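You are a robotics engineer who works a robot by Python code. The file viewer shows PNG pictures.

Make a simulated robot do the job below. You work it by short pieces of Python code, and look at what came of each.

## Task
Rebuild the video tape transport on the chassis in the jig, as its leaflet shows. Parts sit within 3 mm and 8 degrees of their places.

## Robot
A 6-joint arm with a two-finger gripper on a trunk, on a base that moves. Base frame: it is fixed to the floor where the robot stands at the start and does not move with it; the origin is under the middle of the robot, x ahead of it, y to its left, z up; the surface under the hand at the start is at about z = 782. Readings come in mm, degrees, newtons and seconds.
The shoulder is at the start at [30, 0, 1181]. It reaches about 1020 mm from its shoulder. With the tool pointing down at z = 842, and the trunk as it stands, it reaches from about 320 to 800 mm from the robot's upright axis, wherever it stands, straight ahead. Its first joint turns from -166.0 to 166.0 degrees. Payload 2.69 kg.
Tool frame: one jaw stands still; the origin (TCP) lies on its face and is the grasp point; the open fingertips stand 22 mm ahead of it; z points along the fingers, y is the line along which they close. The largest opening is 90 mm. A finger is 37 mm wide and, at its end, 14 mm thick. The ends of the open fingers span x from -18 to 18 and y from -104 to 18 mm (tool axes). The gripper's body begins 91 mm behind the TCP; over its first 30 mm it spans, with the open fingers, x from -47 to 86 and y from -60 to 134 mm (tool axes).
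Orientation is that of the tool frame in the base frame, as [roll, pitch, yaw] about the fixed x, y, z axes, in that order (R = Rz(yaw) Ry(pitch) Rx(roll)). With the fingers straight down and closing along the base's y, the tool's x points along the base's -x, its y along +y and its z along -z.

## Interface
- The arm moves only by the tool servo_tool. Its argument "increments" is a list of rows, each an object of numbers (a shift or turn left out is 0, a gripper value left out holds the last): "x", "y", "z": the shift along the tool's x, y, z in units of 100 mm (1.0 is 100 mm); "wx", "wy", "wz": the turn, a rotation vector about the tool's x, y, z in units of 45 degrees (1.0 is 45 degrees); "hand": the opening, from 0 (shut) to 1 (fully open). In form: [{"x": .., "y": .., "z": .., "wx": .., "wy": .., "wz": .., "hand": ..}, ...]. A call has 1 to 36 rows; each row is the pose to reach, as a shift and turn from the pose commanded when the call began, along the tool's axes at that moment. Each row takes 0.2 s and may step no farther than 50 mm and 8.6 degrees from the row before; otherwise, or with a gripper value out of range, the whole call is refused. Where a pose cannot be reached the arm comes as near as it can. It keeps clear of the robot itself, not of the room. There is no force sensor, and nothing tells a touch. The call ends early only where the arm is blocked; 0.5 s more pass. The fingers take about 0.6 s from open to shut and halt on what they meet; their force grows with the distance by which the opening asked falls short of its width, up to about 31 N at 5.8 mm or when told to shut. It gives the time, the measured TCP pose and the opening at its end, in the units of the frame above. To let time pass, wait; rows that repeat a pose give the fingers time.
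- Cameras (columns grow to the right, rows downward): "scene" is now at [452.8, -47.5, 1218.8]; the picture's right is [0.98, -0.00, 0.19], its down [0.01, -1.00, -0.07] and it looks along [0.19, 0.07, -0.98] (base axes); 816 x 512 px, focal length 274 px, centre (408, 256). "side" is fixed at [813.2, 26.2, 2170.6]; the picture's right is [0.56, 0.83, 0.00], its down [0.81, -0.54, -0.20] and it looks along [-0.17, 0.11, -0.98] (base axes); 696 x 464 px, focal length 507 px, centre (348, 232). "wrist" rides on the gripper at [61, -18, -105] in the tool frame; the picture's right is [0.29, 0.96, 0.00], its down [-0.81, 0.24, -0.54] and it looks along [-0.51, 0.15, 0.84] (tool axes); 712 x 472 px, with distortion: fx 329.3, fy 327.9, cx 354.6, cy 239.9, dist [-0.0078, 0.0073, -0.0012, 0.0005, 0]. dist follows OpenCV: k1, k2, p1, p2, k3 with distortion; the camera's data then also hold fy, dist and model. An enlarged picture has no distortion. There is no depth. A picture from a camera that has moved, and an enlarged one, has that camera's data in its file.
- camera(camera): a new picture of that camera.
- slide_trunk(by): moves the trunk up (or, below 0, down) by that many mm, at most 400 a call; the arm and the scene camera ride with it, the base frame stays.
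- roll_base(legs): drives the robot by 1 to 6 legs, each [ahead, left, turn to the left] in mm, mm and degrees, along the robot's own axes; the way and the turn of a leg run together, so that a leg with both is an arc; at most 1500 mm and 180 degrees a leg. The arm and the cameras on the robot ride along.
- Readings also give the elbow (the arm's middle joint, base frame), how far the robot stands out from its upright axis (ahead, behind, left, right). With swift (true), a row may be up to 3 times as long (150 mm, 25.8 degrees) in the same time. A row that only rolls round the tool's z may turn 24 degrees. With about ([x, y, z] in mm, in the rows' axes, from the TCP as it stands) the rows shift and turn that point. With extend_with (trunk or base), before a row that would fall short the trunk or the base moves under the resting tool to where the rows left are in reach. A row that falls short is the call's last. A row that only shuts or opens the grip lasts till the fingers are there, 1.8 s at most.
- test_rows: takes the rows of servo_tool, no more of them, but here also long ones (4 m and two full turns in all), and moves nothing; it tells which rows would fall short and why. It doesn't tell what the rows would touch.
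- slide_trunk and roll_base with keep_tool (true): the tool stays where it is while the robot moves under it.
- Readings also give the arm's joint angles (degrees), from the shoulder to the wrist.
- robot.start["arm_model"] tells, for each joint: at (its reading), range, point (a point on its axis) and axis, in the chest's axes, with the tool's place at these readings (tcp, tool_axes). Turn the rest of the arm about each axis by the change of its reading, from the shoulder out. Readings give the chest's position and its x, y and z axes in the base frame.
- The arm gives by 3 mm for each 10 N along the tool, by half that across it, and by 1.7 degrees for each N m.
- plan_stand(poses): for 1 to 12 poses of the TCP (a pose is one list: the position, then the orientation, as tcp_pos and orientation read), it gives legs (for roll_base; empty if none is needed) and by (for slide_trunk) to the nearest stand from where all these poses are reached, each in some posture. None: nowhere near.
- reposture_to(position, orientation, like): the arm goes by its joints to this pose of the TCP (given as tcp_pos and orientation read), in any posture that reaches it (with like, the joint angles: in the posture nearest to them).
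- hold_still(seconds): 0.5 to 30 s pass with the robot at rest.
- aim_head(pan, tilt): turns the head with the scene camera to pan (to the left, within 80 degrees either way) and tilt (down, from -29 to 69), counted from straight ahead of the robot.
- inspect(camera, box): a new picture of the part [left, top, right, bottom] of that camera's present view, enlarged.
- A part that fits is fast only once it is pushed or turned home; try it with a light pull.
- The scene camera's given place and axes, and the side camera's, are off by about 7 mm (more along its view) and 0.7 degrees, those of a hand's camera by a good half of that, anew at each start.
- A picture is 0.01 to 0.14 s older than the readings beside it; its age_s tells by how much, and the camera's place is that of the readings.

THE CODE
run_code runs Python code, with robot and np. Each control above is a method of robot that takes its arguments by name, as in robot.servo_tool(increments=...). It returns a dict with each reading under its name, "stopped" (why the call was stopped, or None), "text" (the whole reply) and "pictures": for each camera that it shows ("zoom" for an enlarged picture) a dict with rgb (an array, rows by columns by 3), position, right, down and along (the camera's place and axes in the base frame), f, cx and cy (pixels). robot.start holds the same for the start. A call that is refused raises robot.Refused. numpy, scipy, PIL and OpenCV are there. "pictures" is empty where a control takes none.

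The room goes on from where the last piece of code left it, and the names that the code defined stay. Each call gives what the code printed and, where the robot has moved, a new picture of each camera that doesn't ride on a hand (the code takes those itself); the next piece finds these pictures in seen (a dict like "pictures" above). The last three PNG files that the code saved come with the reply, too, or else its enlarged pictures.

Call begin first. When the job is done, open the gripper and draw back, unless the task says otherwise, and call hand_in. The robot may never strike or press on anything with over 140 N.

Request:
begin()

```text
The code runs in /workdir/runs/start0.
t: 0.0
tcp_pos: [433.9, -170.5, 1149.1]
orientation: [-179.9, -0.1, -180.0]
gripper_width: 90.0
joint angles: [22.8, 9.7, 0.0, 115.7, 0.0, 54.5, -22.8]
elbow: [128.3, -43.3, 1577.7]
trunk travel left (down, up): [-250.0, 290.0]
robot x, y, heading: [2.8, 0.7, 0.1]
stands out: [494.0, 270.0, 270.0, 277.0]
chest position: [1.2, -0.8, 1180.6]
chest axes: [[1.0, 0.0, -0.0021], [0.0, 1.0, 0.0007], [0.0021, -0.0007, 1.0]]
head pan, tilt: [-11.3, -4.2]
at 0 s; pictures: scene, side
```

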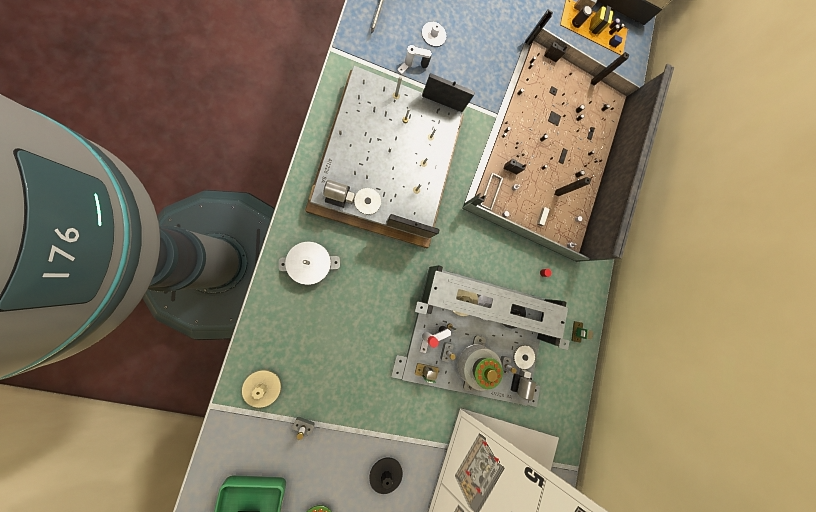

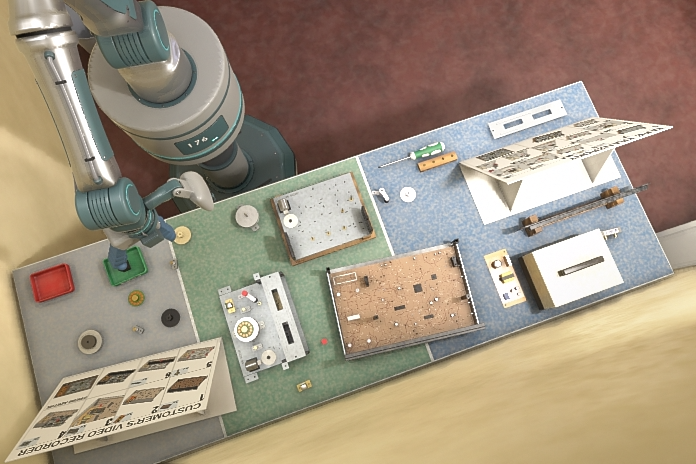

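```python
print(robot.start.keys())
print(robot.start['text'])
print(robot.start['arm_model'])
for k,v in robot.start['pictures'].items():
    print(k,{a:b for a,b in v.items() if a!='rgb'})
r=robot.inspect(camera='side',box=[450,90,690,230])
r=robot.inspect(camera='side',box=[0,320,250,464])
r=robot.inspect(camera='side',box=[200,140,440,300])
```

```text
dict_keys(['stopped', 'text', 't', 'tcp_pos', 'orientation', 'gripper_width', 'joint angles', 'elbow', 'trunk travel left (down, up)', 'robot x, y, heading', 'stands out', 'chest position', 'chest axes', 'head pan, tilt', 'pictures', 'arm_model'])
t: 0.0
tcp_pos: [433.9, -170.5, 1149.1]
orientation: [-179.9, -0.1, -180.0]
gripper_width: 90.0
joint angles: [22.8, 9.7, 0.0, 115.7, 0.0, 54.5, -22.8]
elbow: [128.3, -43.3, 1577.7]
trunk travel left (down, up): [-250.0, 290.0]
robot x, y, heading: [2.8, 0.7, 0.1]
stands out: [494.0, 270.0, 270.0, 277.0]
chest position: [1.2, -0.8, 1180.6]
chest axes: [[1.0, 0.0, -0.0021], [0.0, 1.0, 0.0007], [0.0021, -0.0007, 1.0]]
head pan, tilt: [-11.3, -4.2]
{'at': [22.81, 9.72, 0.0, 115.73, 0.02, 54.49, -22.83], 'range': [[-164.0, 164.0], [-84.0, 118.0], [0.0, 0.0], [2.0, 147.0], [-164.0, 164.0], [-115.0, 115.0], [-172.0, 172.0]], 'point': [[27.9, 0.7, -172.4], [27.5, 0.9, 0.7], [46.2, -7.0, 120.7], [125.7, -40.5, 394.1], [236.9, -87.2, 357.1], [428.4, -167.8, 209.9], [428.6, -167.8, 139.9]], 'axis': [[0.0021, -0.0007, -1.0], [0.3877, 0.9218, 0.0001], [0.0, 0.0, 0.0], [0.3877, 0.9218, 0.0001], [0.7521, -0.3163, -0.5781], [0.3879, 0.9217, 0.0005], [0.0032, -0.0008, -1.0]], 'slides': [False, False, False, False, False, False, False], 'tcp': [429.1, -168.0, -28.1], 'tool_axes': [[-1.0, -0.0001, -0.0032], [-0.0001, 1.0, -0.0008], [0.0032, -0.0008, -1.0]]}
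scene {'position': array([ 452.8,  -47.5, 1218.8]), 'right': array([ 9.810e-01, -1.000e-04,  1.941e-01]), 'down': array([ 0.0144, -0.9972, -0.0733]), 'along': array([ 0.1935,  0.0747, -0.9782]), 'f': 273.5, 'cx': 408.0, 'cy': 256.0, 'age_s': 0.053}
wrist {'position': array([ 372.1, -188.3, 1255.2]), 'right': array([-0.2882,  0.9576,  0.0018]), 'down': array([0.8096, 0.2426, 0.5344]), 'along': array([ 0.5114,  0.1555, -0.8452]), 'f': 329.3, 'cx': 354.6, 'cy': 239.9, 'fy': 327.9, 'dist': array([-0.0078,  0.0073, -0.0012,  0.0005,  0.    ]), 'model': 'radial', 'age_s': 0.034}
side {'position': array([ 813.2,   26.2, 2170.6]), 'right': array([0.5553, 0.8316, 0.    ]), 'down': array([ 0.8145, -0.5438, -0.2022]), 'along': array([-0.1682,  0.1123, -0.9793]), 'f': 507.0, 'cx': 348.0, 'cy': 232.0, 'age_s': 0.052}
at 0 s; pictures: 002_zoom.png, 003_zoom.png, 004_zoom.png
```

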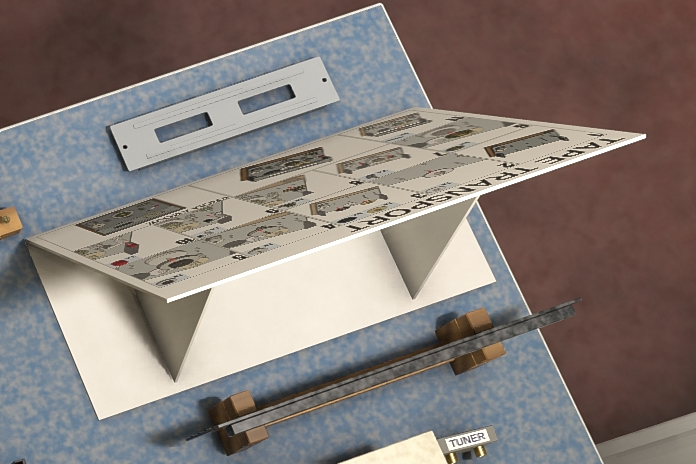

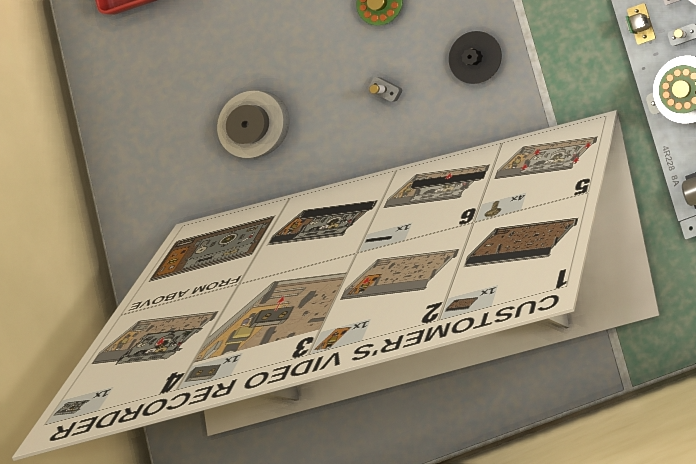

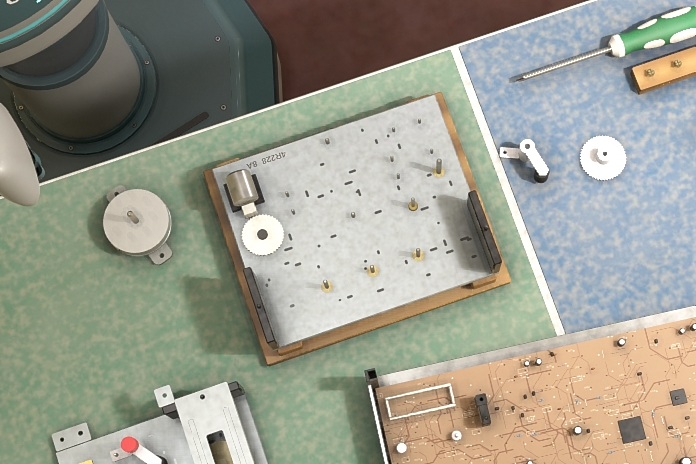

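```python
import time, cv2
from PIL import Image
from scipy.spatial.transform import Rotation as Rot
np.set_printoptions(precision=2,suppress=True)
def ray(p,u,v):
    if 'dist' in p and p.get('dist') is not None:
        K=np.array([[p['f'],0,p['cx']],[0,p.get('fy',p['f']),p['cy']],[0,0,1]])
        x,y=cv2.undistortPoints(np.array([[[u,v]]],float),K,np.array(p['dist'],float))[0,0]
    else:
        x=(u-p['cx'])/p['f'];y=(v-p['cy'])/p.get('fy',p['f'])
    return np.array(p['along'])+x*np.array(p['right'])+y*np.array(p['down'])
def onz(p,u,v,z):
    d=ray(p,u,v);o=np.array(p['position']);return o+d*(z-o[2])/d[2]
def proj(p,X):
    d=np.array(X,float)-np.array(p['position'])
    z=d@p['along'];x=d@p['right']/z;y=d@p['down']/z
    if 'dist' in p and p.get('dist') is not None:
        k1,k2,p1,p2,k3=p['dist'];r2=x*x+y*y;f=1+k1*r2+k2*r2*r2+k3*r2**3
        x,y=x*f+2*p1*x*y+p2*(r2+2*x*x),y*f+p1*(r2+2*y*y)+2*p2*x*y
    return np.array([p['cx']+p['f']*x,p['cy']+p.get('fy',p['f'])*y])
def save(p,name,s=1):
    a=p['rgb'] if isinstance(p,dict) else p
    im=Image.fromarray(np.asarray(a).astype(np.uint8))
    if s!=1: im=im.resize((int(im.width*s),int(im.height*s)),Image.LANCZOS)
    im.save(name)
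S=robot.start['pictures']
for n,(u,v) in dict(tl=(12,269),tr=(582,82),br=(675,276),lfa=(461,166),lfb=(598,128),chas=(322,218),cover=(527,118),sd=(430,150),blk=(437,162),arm=(381,194),gear=(408,194),fly=(247,215),reel=(182,234),reelb=(171,317),rot=(136,298),drum=(90,342),gt=(126,265),rt=(53,283)).items():
    print(n,onz(S['side'],u,v,785))
print(onz(S['side'],673,127,1050),onz(S['side'],508,183,1050))
r=robot.camera(camera='wrist');save(r['pictures']['wrist'],'w.png')
print(r['text'])
```

```text
tl [ 148.64 -640.78  785.  ]
tr [ 582.81 1016.27  785.  ]
br [1175.48  862.22  785.  ]
lfa [594.43 561.9  785.  ]
lfb [722.39 962.78 785.  ]
chas [501.32 146.69 785.  ]
cover [582.79 809.9  785.  ]
sd [505.63 516.2  785.  ]
blk [546.42 511.71 785.  ]
arm [535.69 323.95 785.  ]
gear [578.18 387.6  785.  ]
fly [377.04 -23.85 785.  ]
reel [ 322.91 -203.    785.  ]
reelb [ 504.81 -341.93  785.  ]
rot [ 407.61 -395.73  785.  ]
drum [ 442.06 -554.58  785.  ]
gt [ 312.92 -374.81  785.  ]
rt [ 245.77 -564.65  785.  ]
[ 836.01  932.31 1050.  ] [ 729.51  525.1  1050.  ]
taken
at 0 s; pictures: w.png
```

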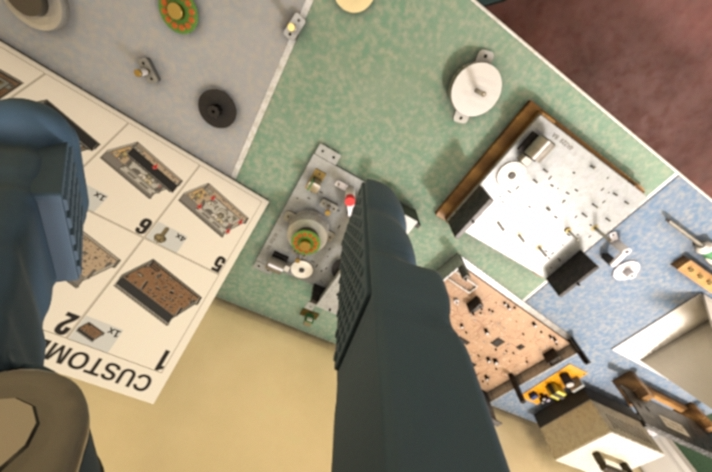

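```python
r=robot.aim_head(pan=60,tilt=-25);print(r['text'])
for k,v in r['pictures'].items(): print(k,{a:b for a,b in v.items() if a!='rgb'})
```

```text
t: 1.8
tcp_pos: [434.1, -170.3, 1148.9]
orientation: [180.0, -0.1, -180.0]
gripper_width: 90.0
joint angles: [22.8, 9.8, 0.0, 115.7, 0.0, 54.5, -22.8]
elbow: [126.3, -41.7, 1571.3]
trunk travel left (down, up): [-250.0, 290.0]
robot x, y, heading: [2.8, 0.7, 0.1]
stands out: [493.0, 270.0, 270.0, 277.0]
chest position: [1.2, -0.7, 1180.6]
chest axes: [[1.0, 0.0, -0.0021], [0.0, 1.0, 0.0007], [0.0021, -0.0007, 1.0]]
head pan, tilt: [59.9, -25.0]
at 2 s; pictures: scene, side
```

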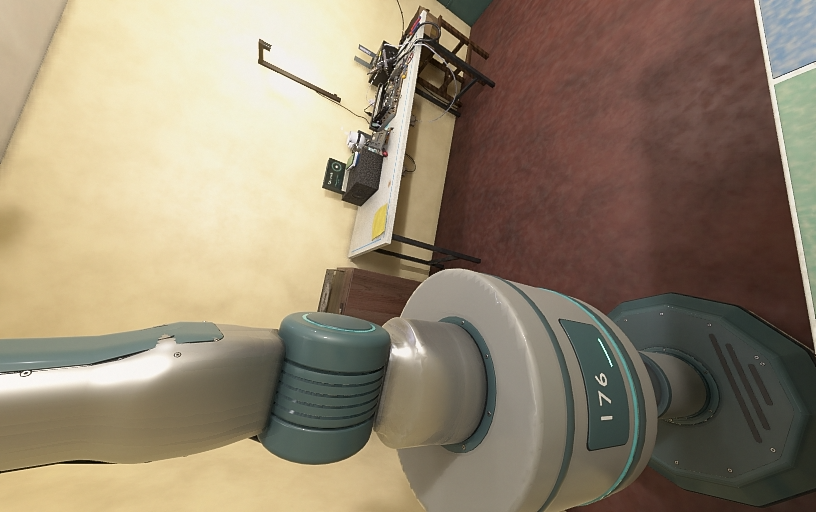

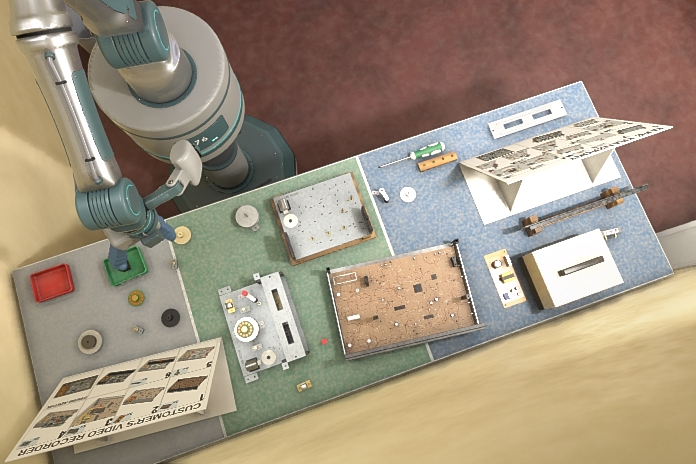

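```python
for k,v in seen.items(): print(k,{a:b for a,b in v.items() if a!='rgb'})
r=robot.inspect(camera='side',box=[60,100,260,290])
```

```text
scene {'position': array([ 366.6,  -15.5, 1273.8]), 'right': array([ 0.5 ,  0.  , -0.87]), 'down': array([-0.37, -0.91, -0.21]), 'along': array([-0.79,  0.42, -0.45]), 'f': 273.5, 'cx': 408.0, 'cy': 256.0, 'age_s': 0.045}
side {'position': array([ 813.2,   26.2, 2170.6]), 'right': array([0.56, 0.83, 0.  ]), 'down': array([ 0.81, -0.54, -0.2 ]), 'along': array([-0.17,  0.11, -0.98]), 'f': 507.0, 'cx': 348.0, 'cy': 232.0, 'age_s': 0.044}
at 2 s; pictures: 008_zoom.png
```

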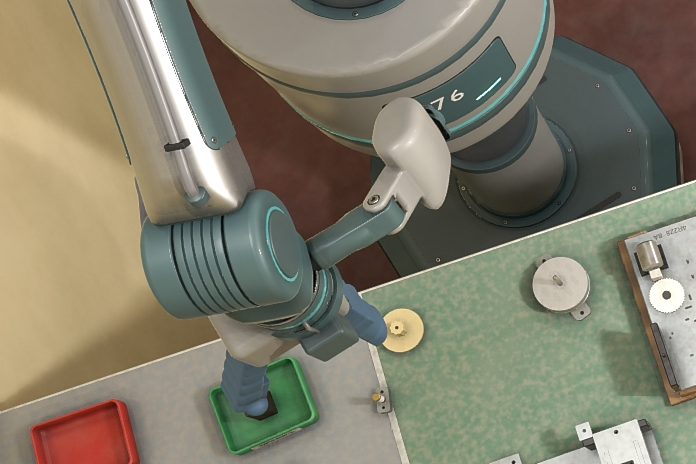

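```python
def Rof(o): return Rot.from_euler('xyz',o,degrees=True).as_matrix()
ST={}
def upd(r):
    for k in ('tcp_pos','orientation','gripper_width','joint angles','robot x, y, heading','head pan, tilt','trunk travel left (down, up)','t','chest position','elbow'):
        if k in r: ST[k]=r[k]
    return r
def cam(n):
    r=robot.camera(camera=n);upd(r);return r['pictures'][n]
def relcam(p):
    R=Rof(ST['orientation']);t=np.array(ST['tcp_pos'])
    print('head',ST.get('head pan, tilt'),'pos',R.T@(p['position']-t),'right',R.T@p['right'],'down',R.T@p['down'],'along',R.T@p['along'])
for pan,tilt in [(60,0),(0,0),(-60,0),(0,30),(0,-25),(0,0)]:
    upd(robot.aim_head(pan=pan,tilt=tilt));p=cam('scene');relcam(p)
r=upd(robot.servo_tool(increments=[{'wz':0.1},{'wz':0.2},{'wz':0.3}]))
print(r['text']);relcam(cam('scene'))
```

```text
head [59.9, -0.1] pos [  84.8   115.8  -114.85] right [-0.5   0.    0.87] down [ 0. -1.  0.] along [0.87 0.   0.5 ]
head [0.0, -0.1] pos [ -0.19 115.9  -65.8 ] right [-1. -0. -0.] down [-0. -1.  0.] along [-0.  0.  1.]
head [-60.0, -0.1] pos [ -85.1   115.8  -114.85] right [-0.5  -0.   -0.87] down [-0. -1.  0.] along [-0.87  0.    0.5 ]
head [0.0, 30.0] pos [ -0.08  63.3  -66.4 ] right [-1.  0.  0.] down [-0.   -0.87 -0.5 ] along [ 0.   -0.5   0.87]
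head [0.0, -24.9] pos [ -0.05 154.7  -85.5 ] right [-1.  0.  0.] down [ 0.   -0.91  0.42] along [0.   0.42 0.91]
head [0.0, 0.1] pos [ -0.09 115.6  -65.8 ] right [-1.  0.  0.] down [-0. -1.  0.] along [0. 0. 1.]
t: 12.8
tcp_pos: [432.8, -169.2, 1151.2]
orientation: [179.9, -0.3, 166.8]
gripper_width: 90.0
joint angles: [22.8, 9.6, 0.0, 115.6, 0.1, 55.0, -9.7]
elbow: [126.5, -41.5, 1575.4]
joints allow a turn about the tool's z of: [180.0, -160.0]
trunk travel left (down, up): [-250.0, 290.0]
robot x, y, heading: [2.8, 0.7, 0.1]
stands out: [508.0, 270.0, 270.0, 277.0]
chest position: [1.2, -0.7, 1180.6]
chest axes: [[1.0, 0.0, -0.0021], [0.0, 1.0, 0.0007], [0.0021, -0.0007, 1.0]]
head pan, tilt: [0.0, 0.1]
head [0.0, 0.1] pos [ -0.1  115.15 -65.4 ] right [-1. -0.  0.] down [ 0. -1. -0.] along [ 0. -0.  1.]
at 13 s; pictures: scene, side
```

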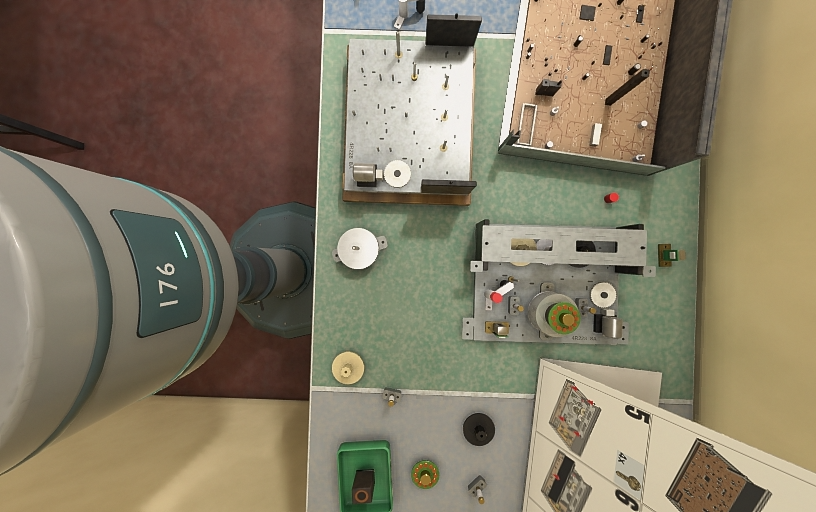

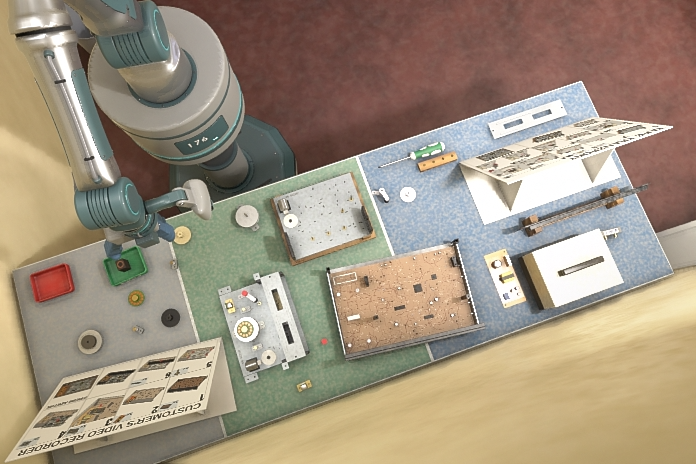

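```python
r=upd(robot.roll_base(legs=[[-87,23,0],[0,0,-14.8],[0,650,0]]));print(r['text'])
```

```text
t: 18.0
tcp_pos: [451.4, 373.3, 1151.3]
orientation: [179.9, -0.1, 152.1]
gripper_width: 90.0
joint angles: [22.8, 9.5, 0.0, 115.8, 0.1, 54.7, -9.2]
elbow: [186.4, 571.4, 1574.9]
trunk travel left (down, up): [-250.0, 290.0]
robot x, y, heading: [73.1, 645.0, -14.4]
stands out: [509.0, 270.0, 270.0, 277.0]
chest position: [75.1, 643.4, 1180.7]
chest axes: [[0.9693, -0.2459, -0.0021], [0.2459, 0.9693, 0.0011], [0.0018, -0.0015, 1.0]]
head pan, tilt: [0.0, 0.1]
at 18 s; pictures: scene, side
```

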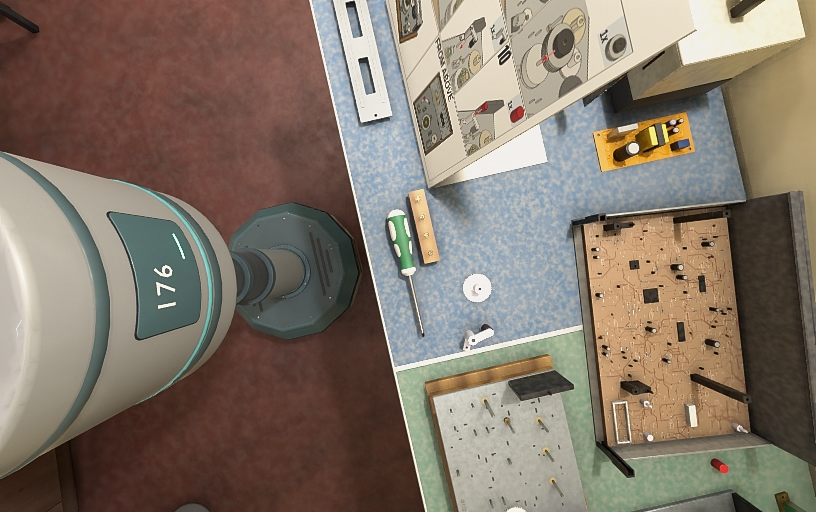

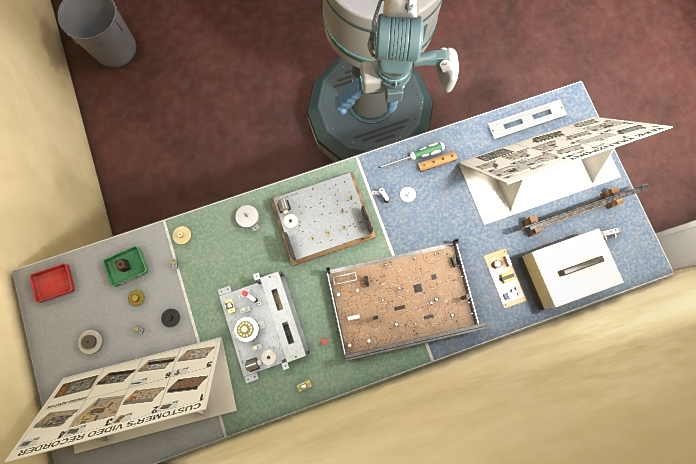

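```python
def cur(): return np.array(ST['tcp_pos'],float),Rof(ST['orientation'])
def Rdown(yaw): return Rof([180,0,yaw])
def mkrows(p0,R0,p1,R1,step=40,astep=7,hand=None,ease=True):
    d=R0.T@(np.array(p1,float)-p0); w=Rot.from_matrix(R0.T@R1).as_rotvec(degrees=True)
    n=max(1,int(np.ceil(max(np.linalg.norm(d)/step,np.linalg.norm(w)/astep))))
    rows=[]
    for i in range(1,n+1):
        f=i/n
        row=dict(x=d[0]*f/100,y=d[1]*f/100,z=d[2]*f/100,wx=w[0]*f/45,wy=w[1]*f/45,wz=w[2]*f/45)
        row={k:float(v) for k,v in row.items()}
        if hand is not None: row['hand']=float(hand)
        rows.append(row)
    return rows
def move(p1=None,R1=None,step=40,astep=7,hand=None,quiet=False,**kw):
    p0,R0=cur()
    if p1 is None:p1=p0
    if R1 is None:R1=R0
    rows=mkrows(p0,R0,p1,R1,step,astep,hand)
    if len(rows)>36:
        f=35/len(rows)
        pm=p0+(np.array(p1)-p0)*f;Rm=R0@Rot.from_rotvec(Rot.from_matrix(R0.T@R1).as_rotvec()*f).as_matrix()
        r=move(pm,Rm,step,astep,hand,quiet,**kw)
        if r['stopped']: return r
        return move(p1,R1,step,astep,hand,quiet,**kw)
    r=upd(robot.servo_tool(increments=rows,**kw))
    if r['stopped'] or not quiet: print('->',r['tcp_pos'],r['orientation'],'w',r['gripper_width'],'stop',r['stopped'])
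    return r
def test(p1,R1):
    p0,R0=cur();r=robot.test_rows(increments=mkrows(p0,R0,p1,R1));print(r['text'])
def head(pan,tilt): upd(robot.aim_head(pan=pan,tilt=tilt))
def zoom(n,box,name=None,rot=0):
    r=robot.inspect(camera=n,box=[int(round(b)) for b in box]);upd(r);p=r['pictures']['zoom']
    if name: save(np.rot90(p['rgb'],rot),name)
    return p
test([450,700,1130],Rdown(162))
move([450,700,1130],Rdown(162))
head(-55,0)
p=cam('scene');save(np.rot90(p['rgb'],1),'a.png')
```

```text
every row is in reach
-> [452.2, 702.2, 1128.0] [-179.8, -0.1, 161.8] w 90.0 stop None
at 23 s; pictures: scene, side, a.png
```

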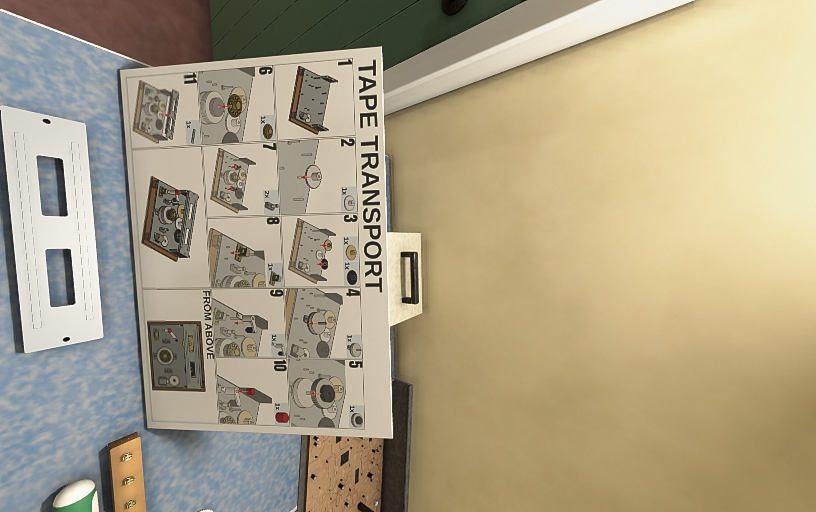

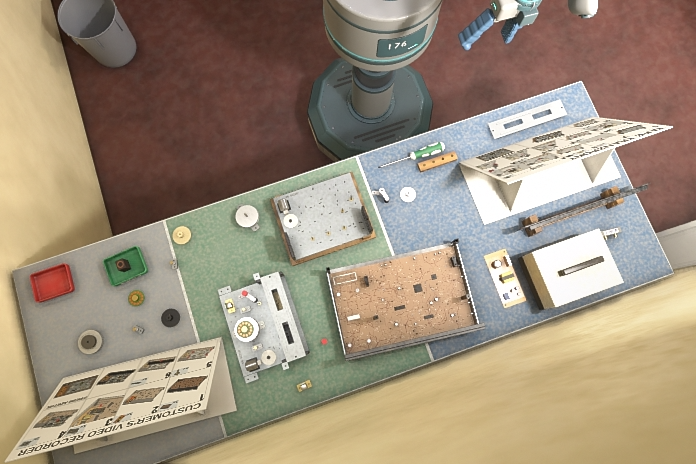

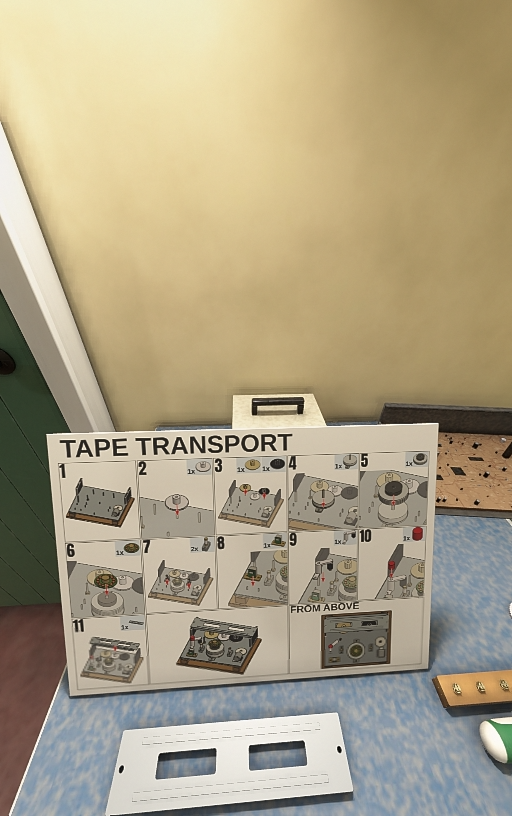

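```python
def zc(n,u,v,w,name=None,rot=0):
    W,H={'scene':(816,512),'side':(696,464),'wrist':(712,472)}[n]
    h=w*H/W
    u=min(max(u,w/2),W-w/2);v=min(max(v,h/2),H-h/2)
    return zoom(n,[u-w/2,v-h/2,u+w/2,v+h/2],name,rot)
cs={1:(315,100),2:(317,176),3:(320,250),4:(323,322),5:(327,395),6:(238,104),7:(241,180),8:(245,253),9:(249,323),10:(253,393),11:(163,108),12:(172,217),13:(180,355)}
P={}
for k,(u,v) in cs.items():
    p=zc('scene',u,v,136 if k<12 else 190);a=np.rot90(p['rgb'],1);P[k]=a[130:-130]
print(P[1].shape)
save(np.hstack([P[1],P[2],P[3]]),'a.png');save(np.hstack([P[4],P[5],P[6]]),'b.png');save(np.hstack([P[7],P[8],P[9]]),'c.png')
```

```text
(556, 512, 3)
at 23 s; pictures: a.png, b.png, c.png
```

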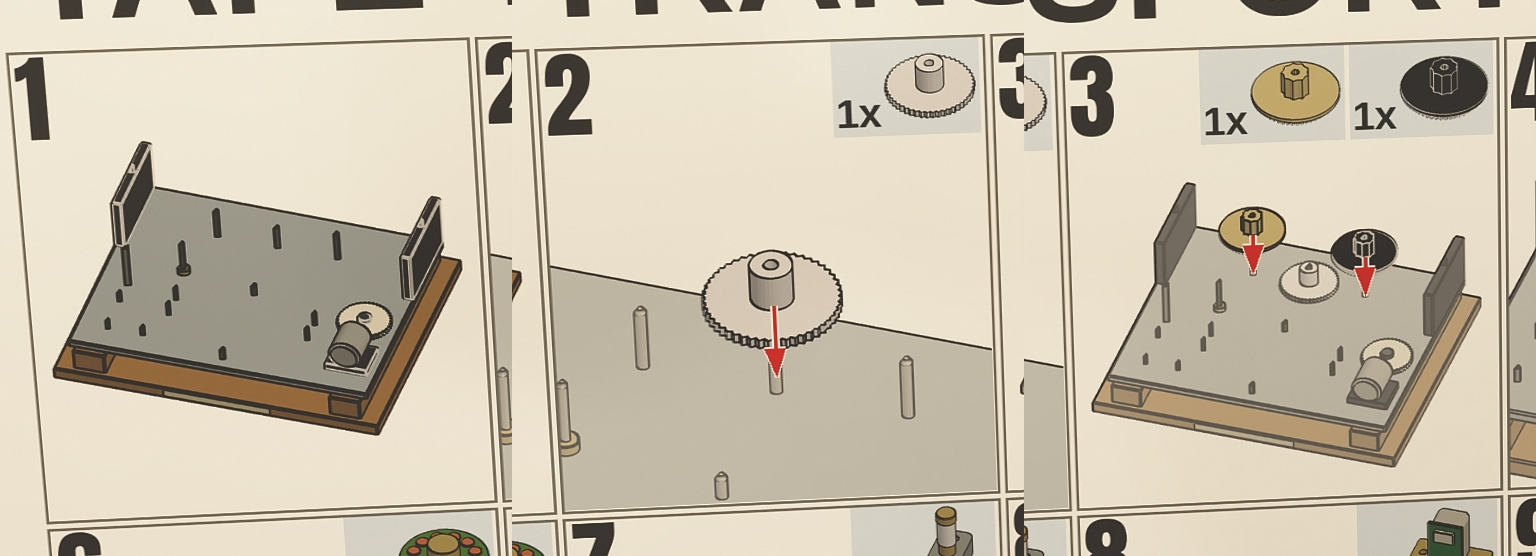

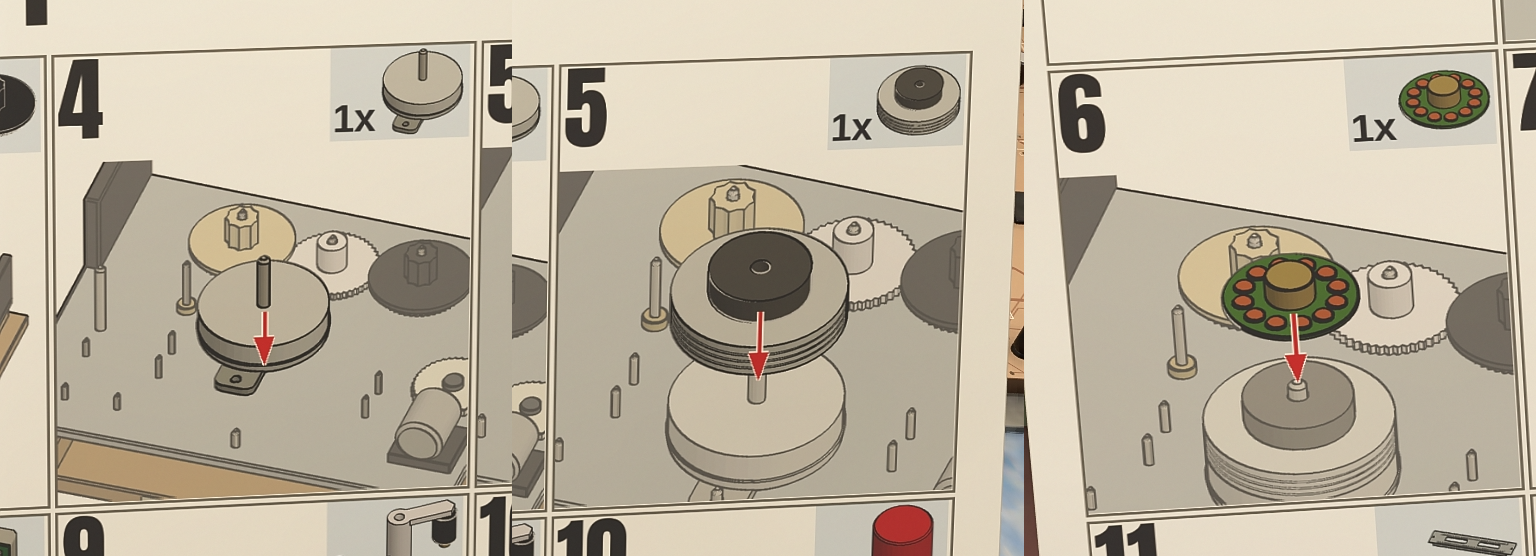

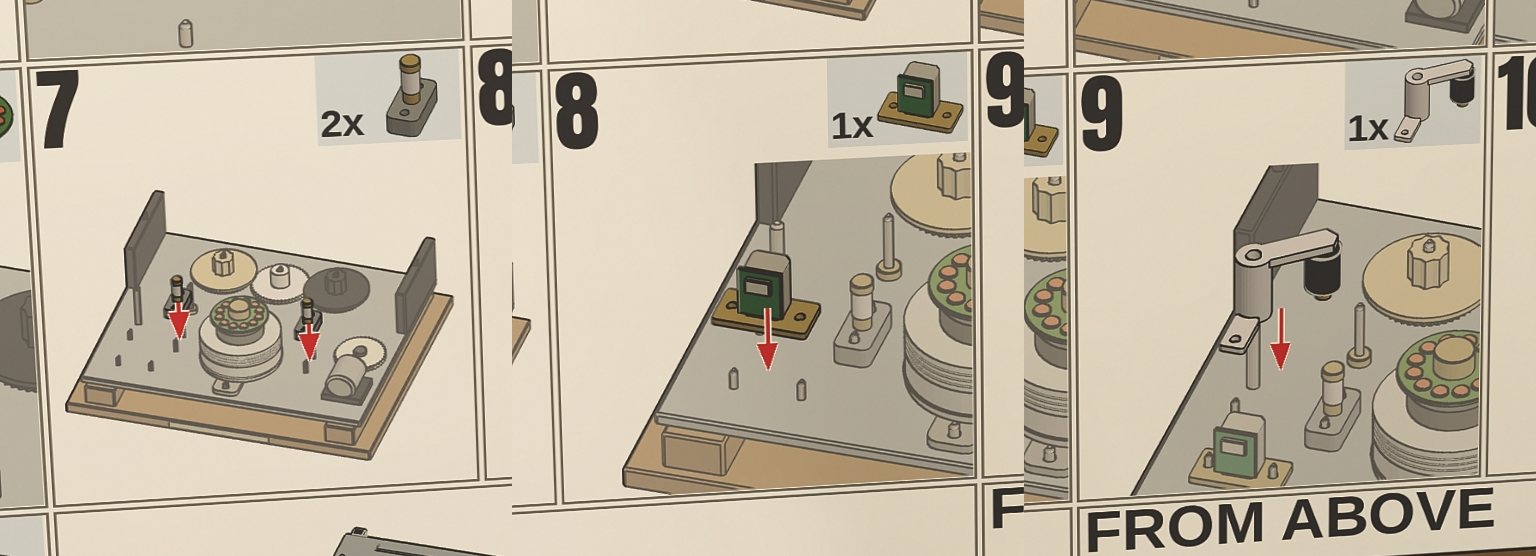

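```python
save(np.hstack([P[10],P[11]]),'a.png');save(np.hstack([P[12],P[13]]),'b.png',1.5)
```

```text
at 23 s; pictures: a.png, b.png
```

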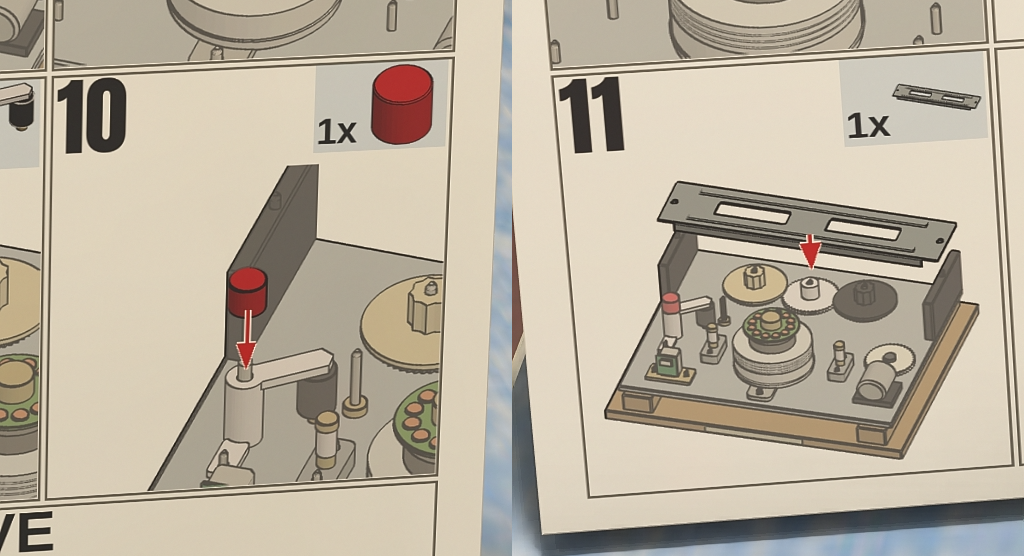

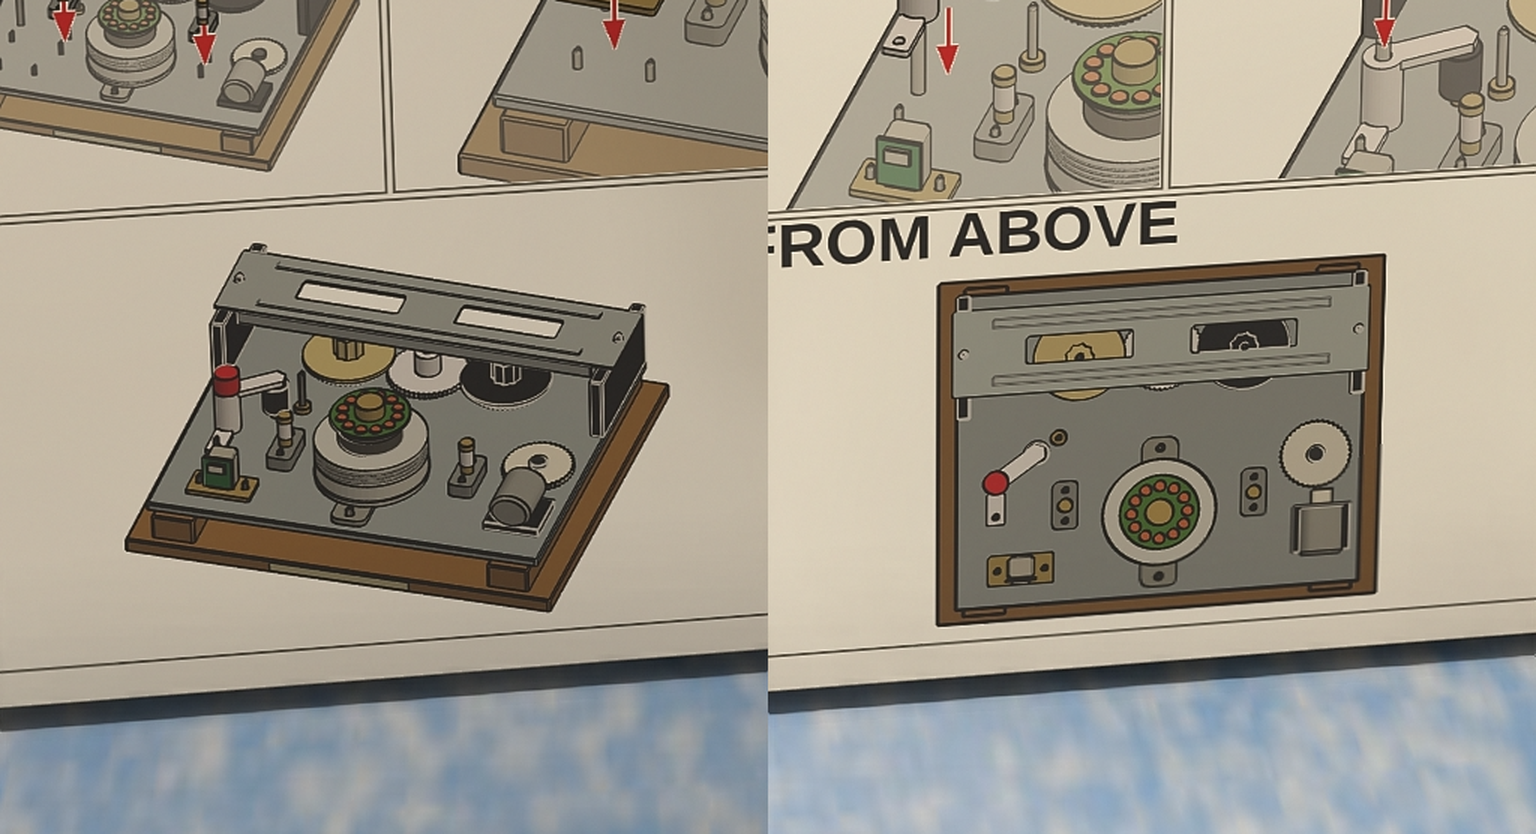

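```python
p0=cam('scene')
move([470,690,990],Rdown(162))
head(-50,0)
p=cam('scene');save(np.rot90(p['rgb'],1),'a.png')
```

```text
-> [468.4, 689.8, 992.4] [179.9, 0.1, 162.4] w 90.0 stop None
at 25 s; pictures: scene, side, a.png
```

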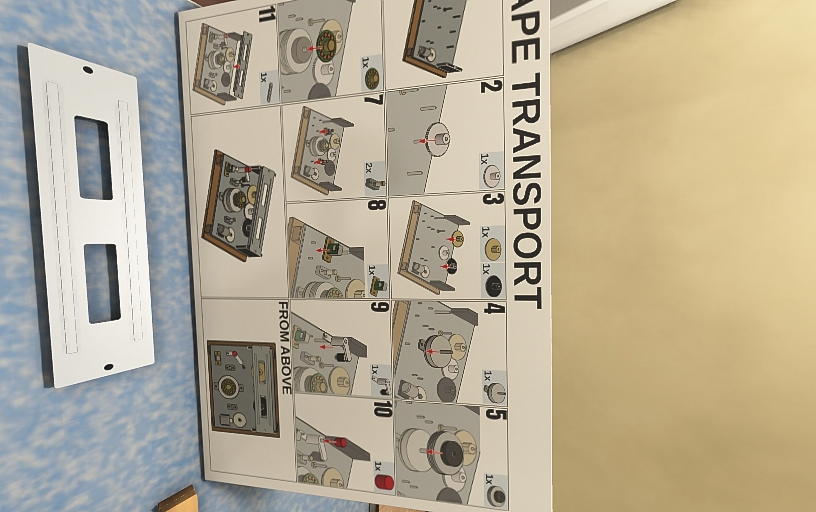

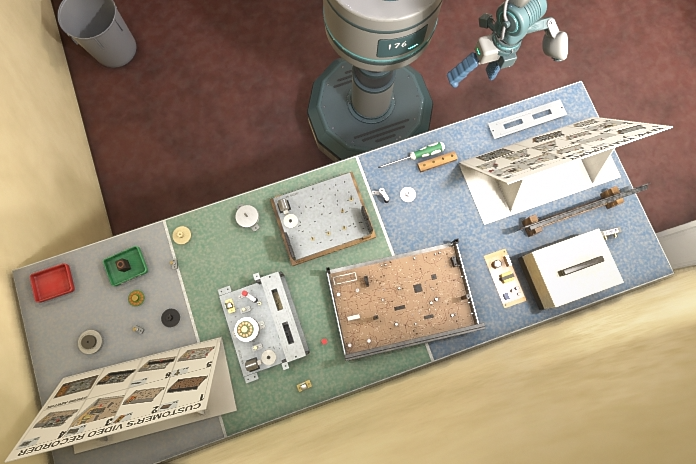

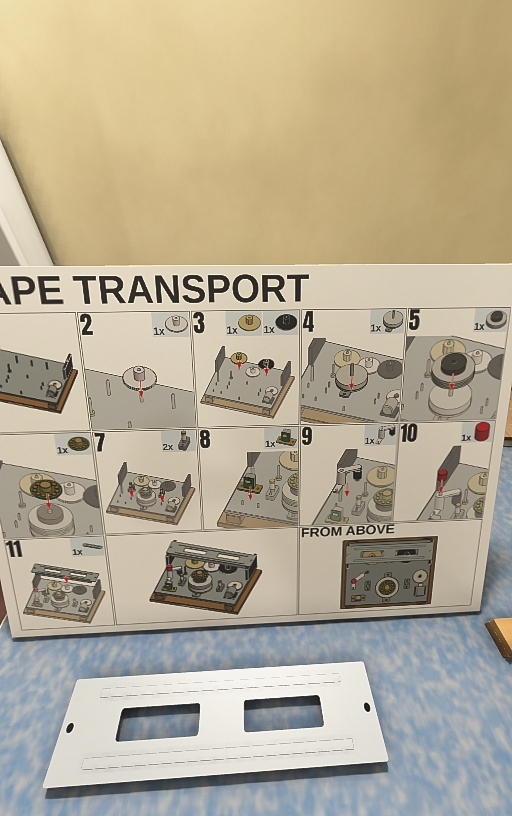

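```python
a=np.rot90(zc('scene',243,388,170)['rgb'],1)[150:-150];b=np.rot90(zc('scene',238,207,200)['rgb'],1)[150:-150]
save(np.hstack([a,b]),'a.png',1.6)
a=np.rot90(zc('scene',228,62,170)['rgb'],1)[150:-150];b=np.rot90(zc('scene',335,150,170)['rgb'],1)[150:-150]
save(np.hstack([a,b]),'b.png',1.6)
a=np.rot90(zc('scene',340,248,170)['rgb'],1)[150:-150];b=np.rot90(zc('scene',343,350,170)['rgb'],1)[150:-150]
save(np.hstack([a,b]),'c.png',1.6)
```

```text
at 25 s; pictures: a.png, b.png, c.png
```

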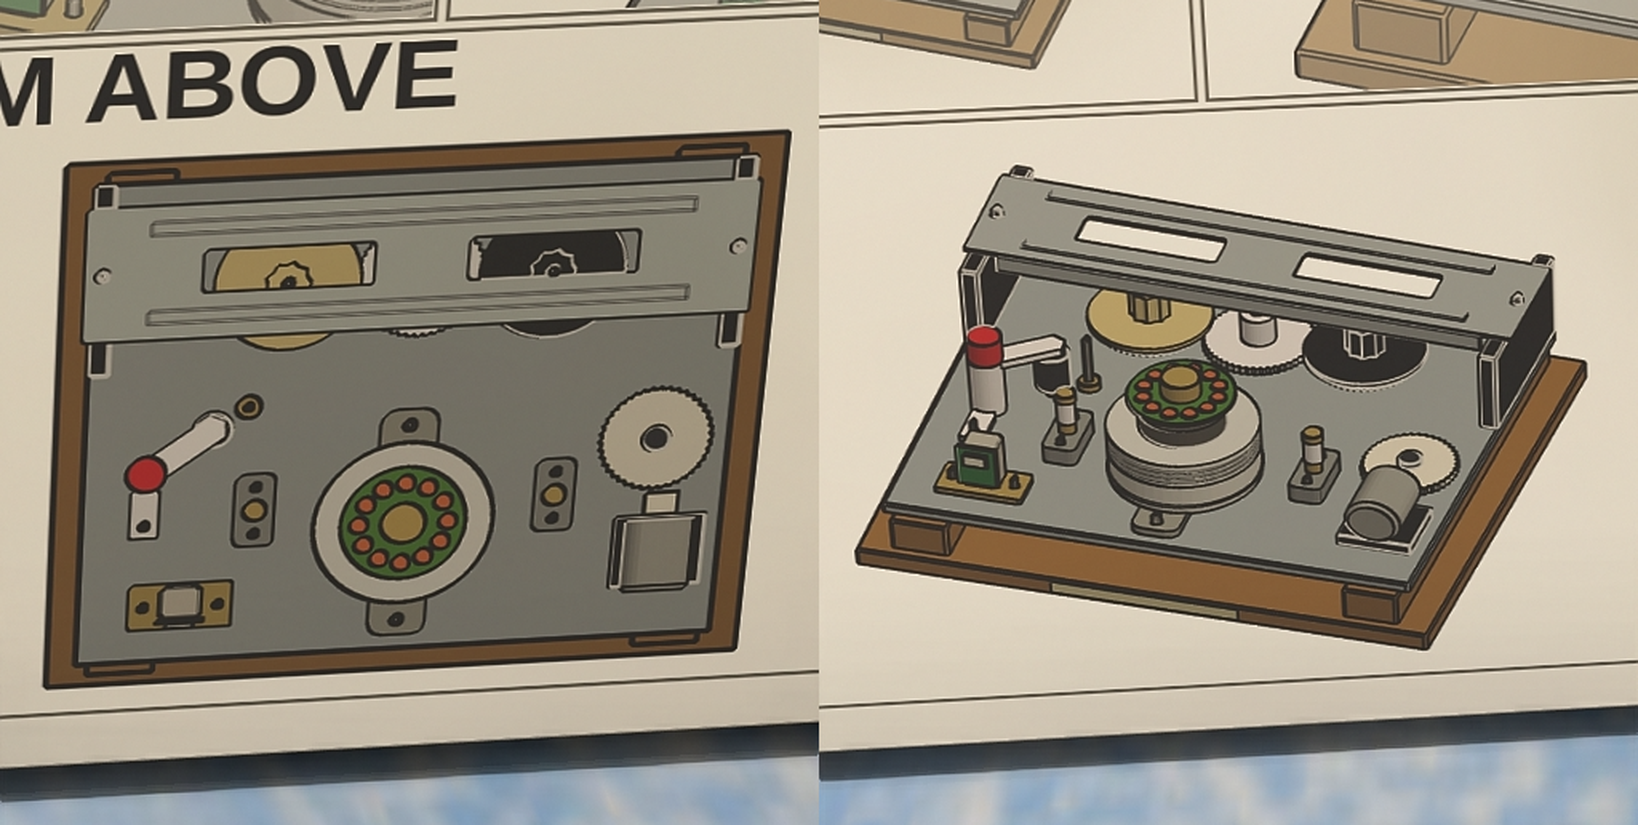

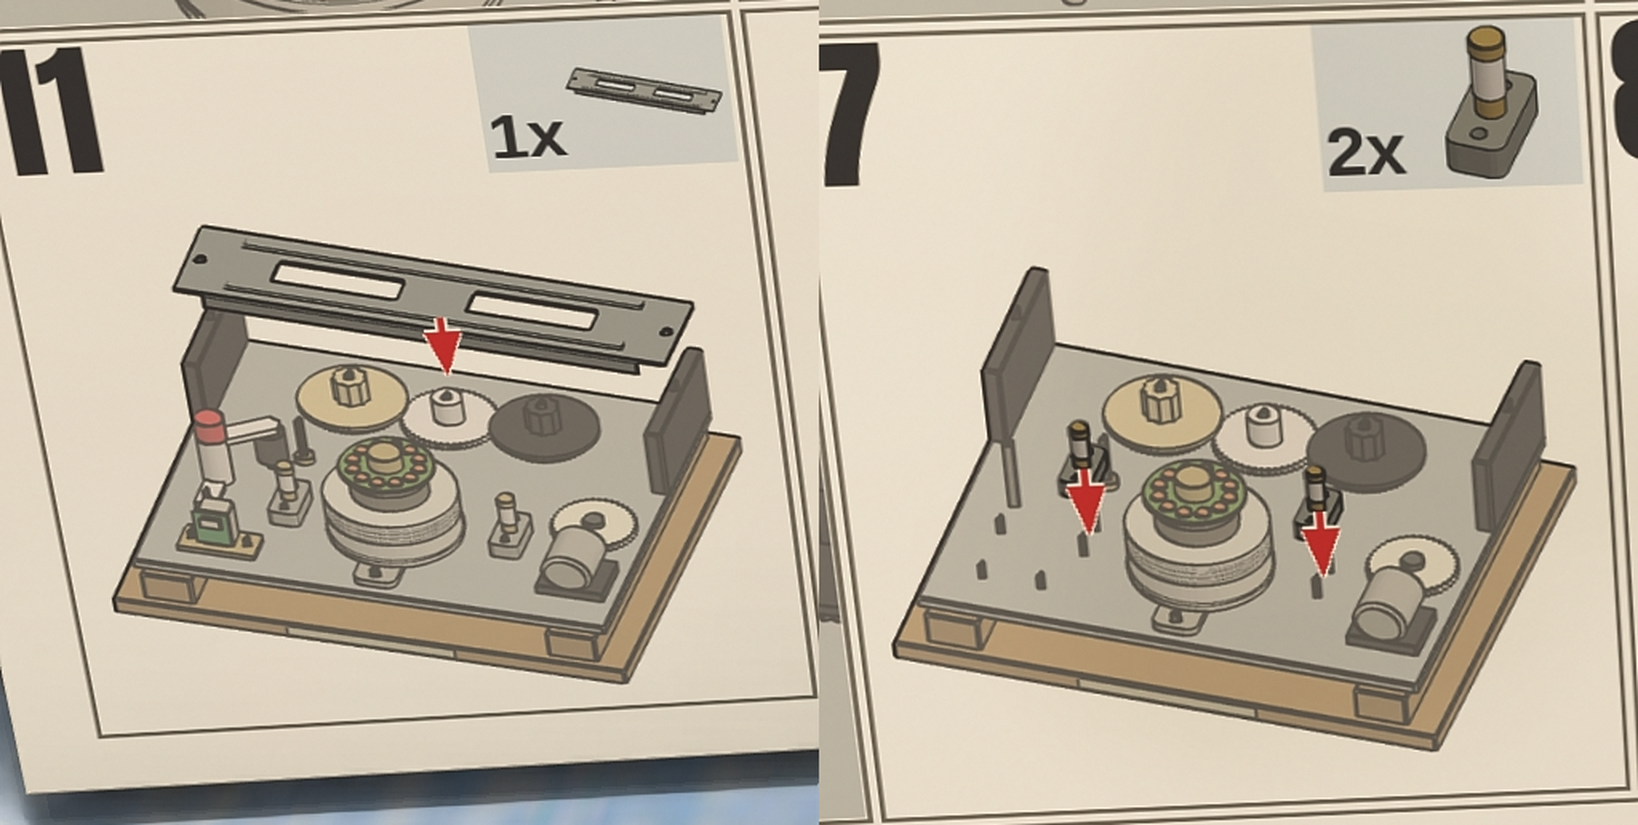

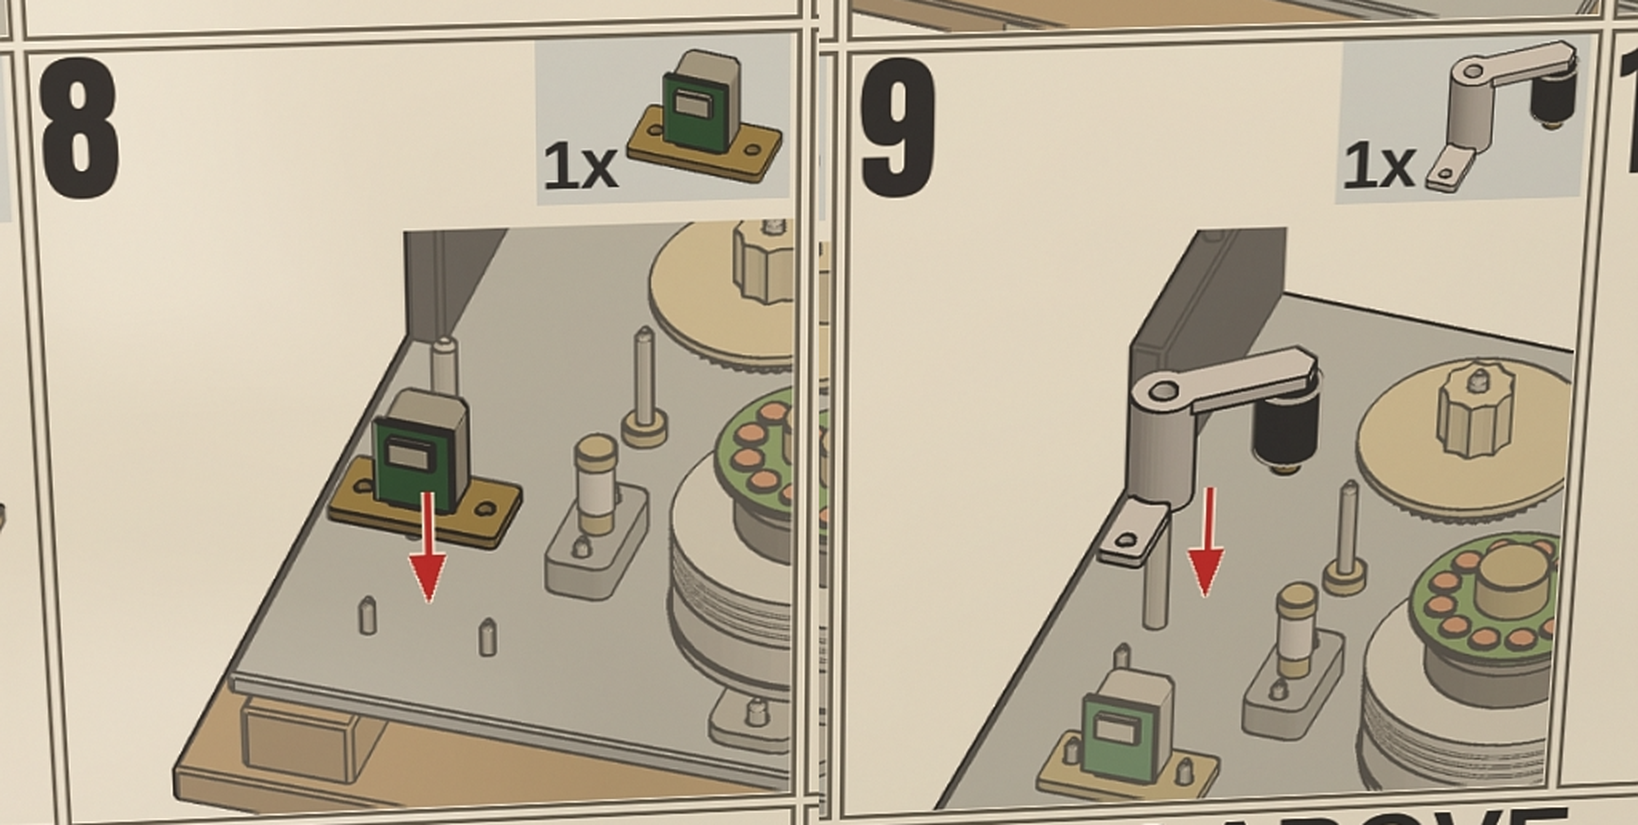

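```python
move([450,600,1050],Rdown(165))
def grip(w,n=4):
    r=upd(robot.servo_tool(increments=[{'hand':float(w)/90}]*n));print('grip',r['gripper_width'],r['tcp_pos'],r['stopped']);return r
head(70,69)
a=cam('scene');relcam(a);aw=cam('wrist')
grip(15)
b=cam('scene');bw=cam('wrist')
save(np.hstack([a['rgb'],b['rgb']]),'a.png');save(np.hstack([aw['rgb'],bw['rgb']]),'b.png')
head(20,50);c=cam('scene');relcam(c)
head(-35,45);d=cam('scene');relcam(d)
save(np.hstack([c['rgb'],d['rgb']]),'c.png')
```

```text
-> [450.2, 600.1, 1046.4] [179.6, 0.1, 164.7] w 90.0 stop None
head [47.6, 56.0] pos [  56.1    21.78 -112.5 ] right [-0.67  0.    0.74] down [-0.61 -0.56 -0.56] along [ 0.41 -0.83  0.38]
grip 14.8 [449.4, 600.6, 1047.1] None
head [20.1, 50.0] pos [ 27.47  30.81 -85.6 ] right [-0.94  0.    0.34] down [-0.26 -0.64 -0.72] along [ 0.22 -0.77  0.6 ]
head [-35.1, 45.0] pos [-50.81  38.15 -91.5 ] right [-0.82  0.   -0.57] down [ 0.4  -0.71 -0.58] along [-0.41 -0.71  0.58]
at 33 s; pictures: scene, side, a.png, b.png, c.png
```

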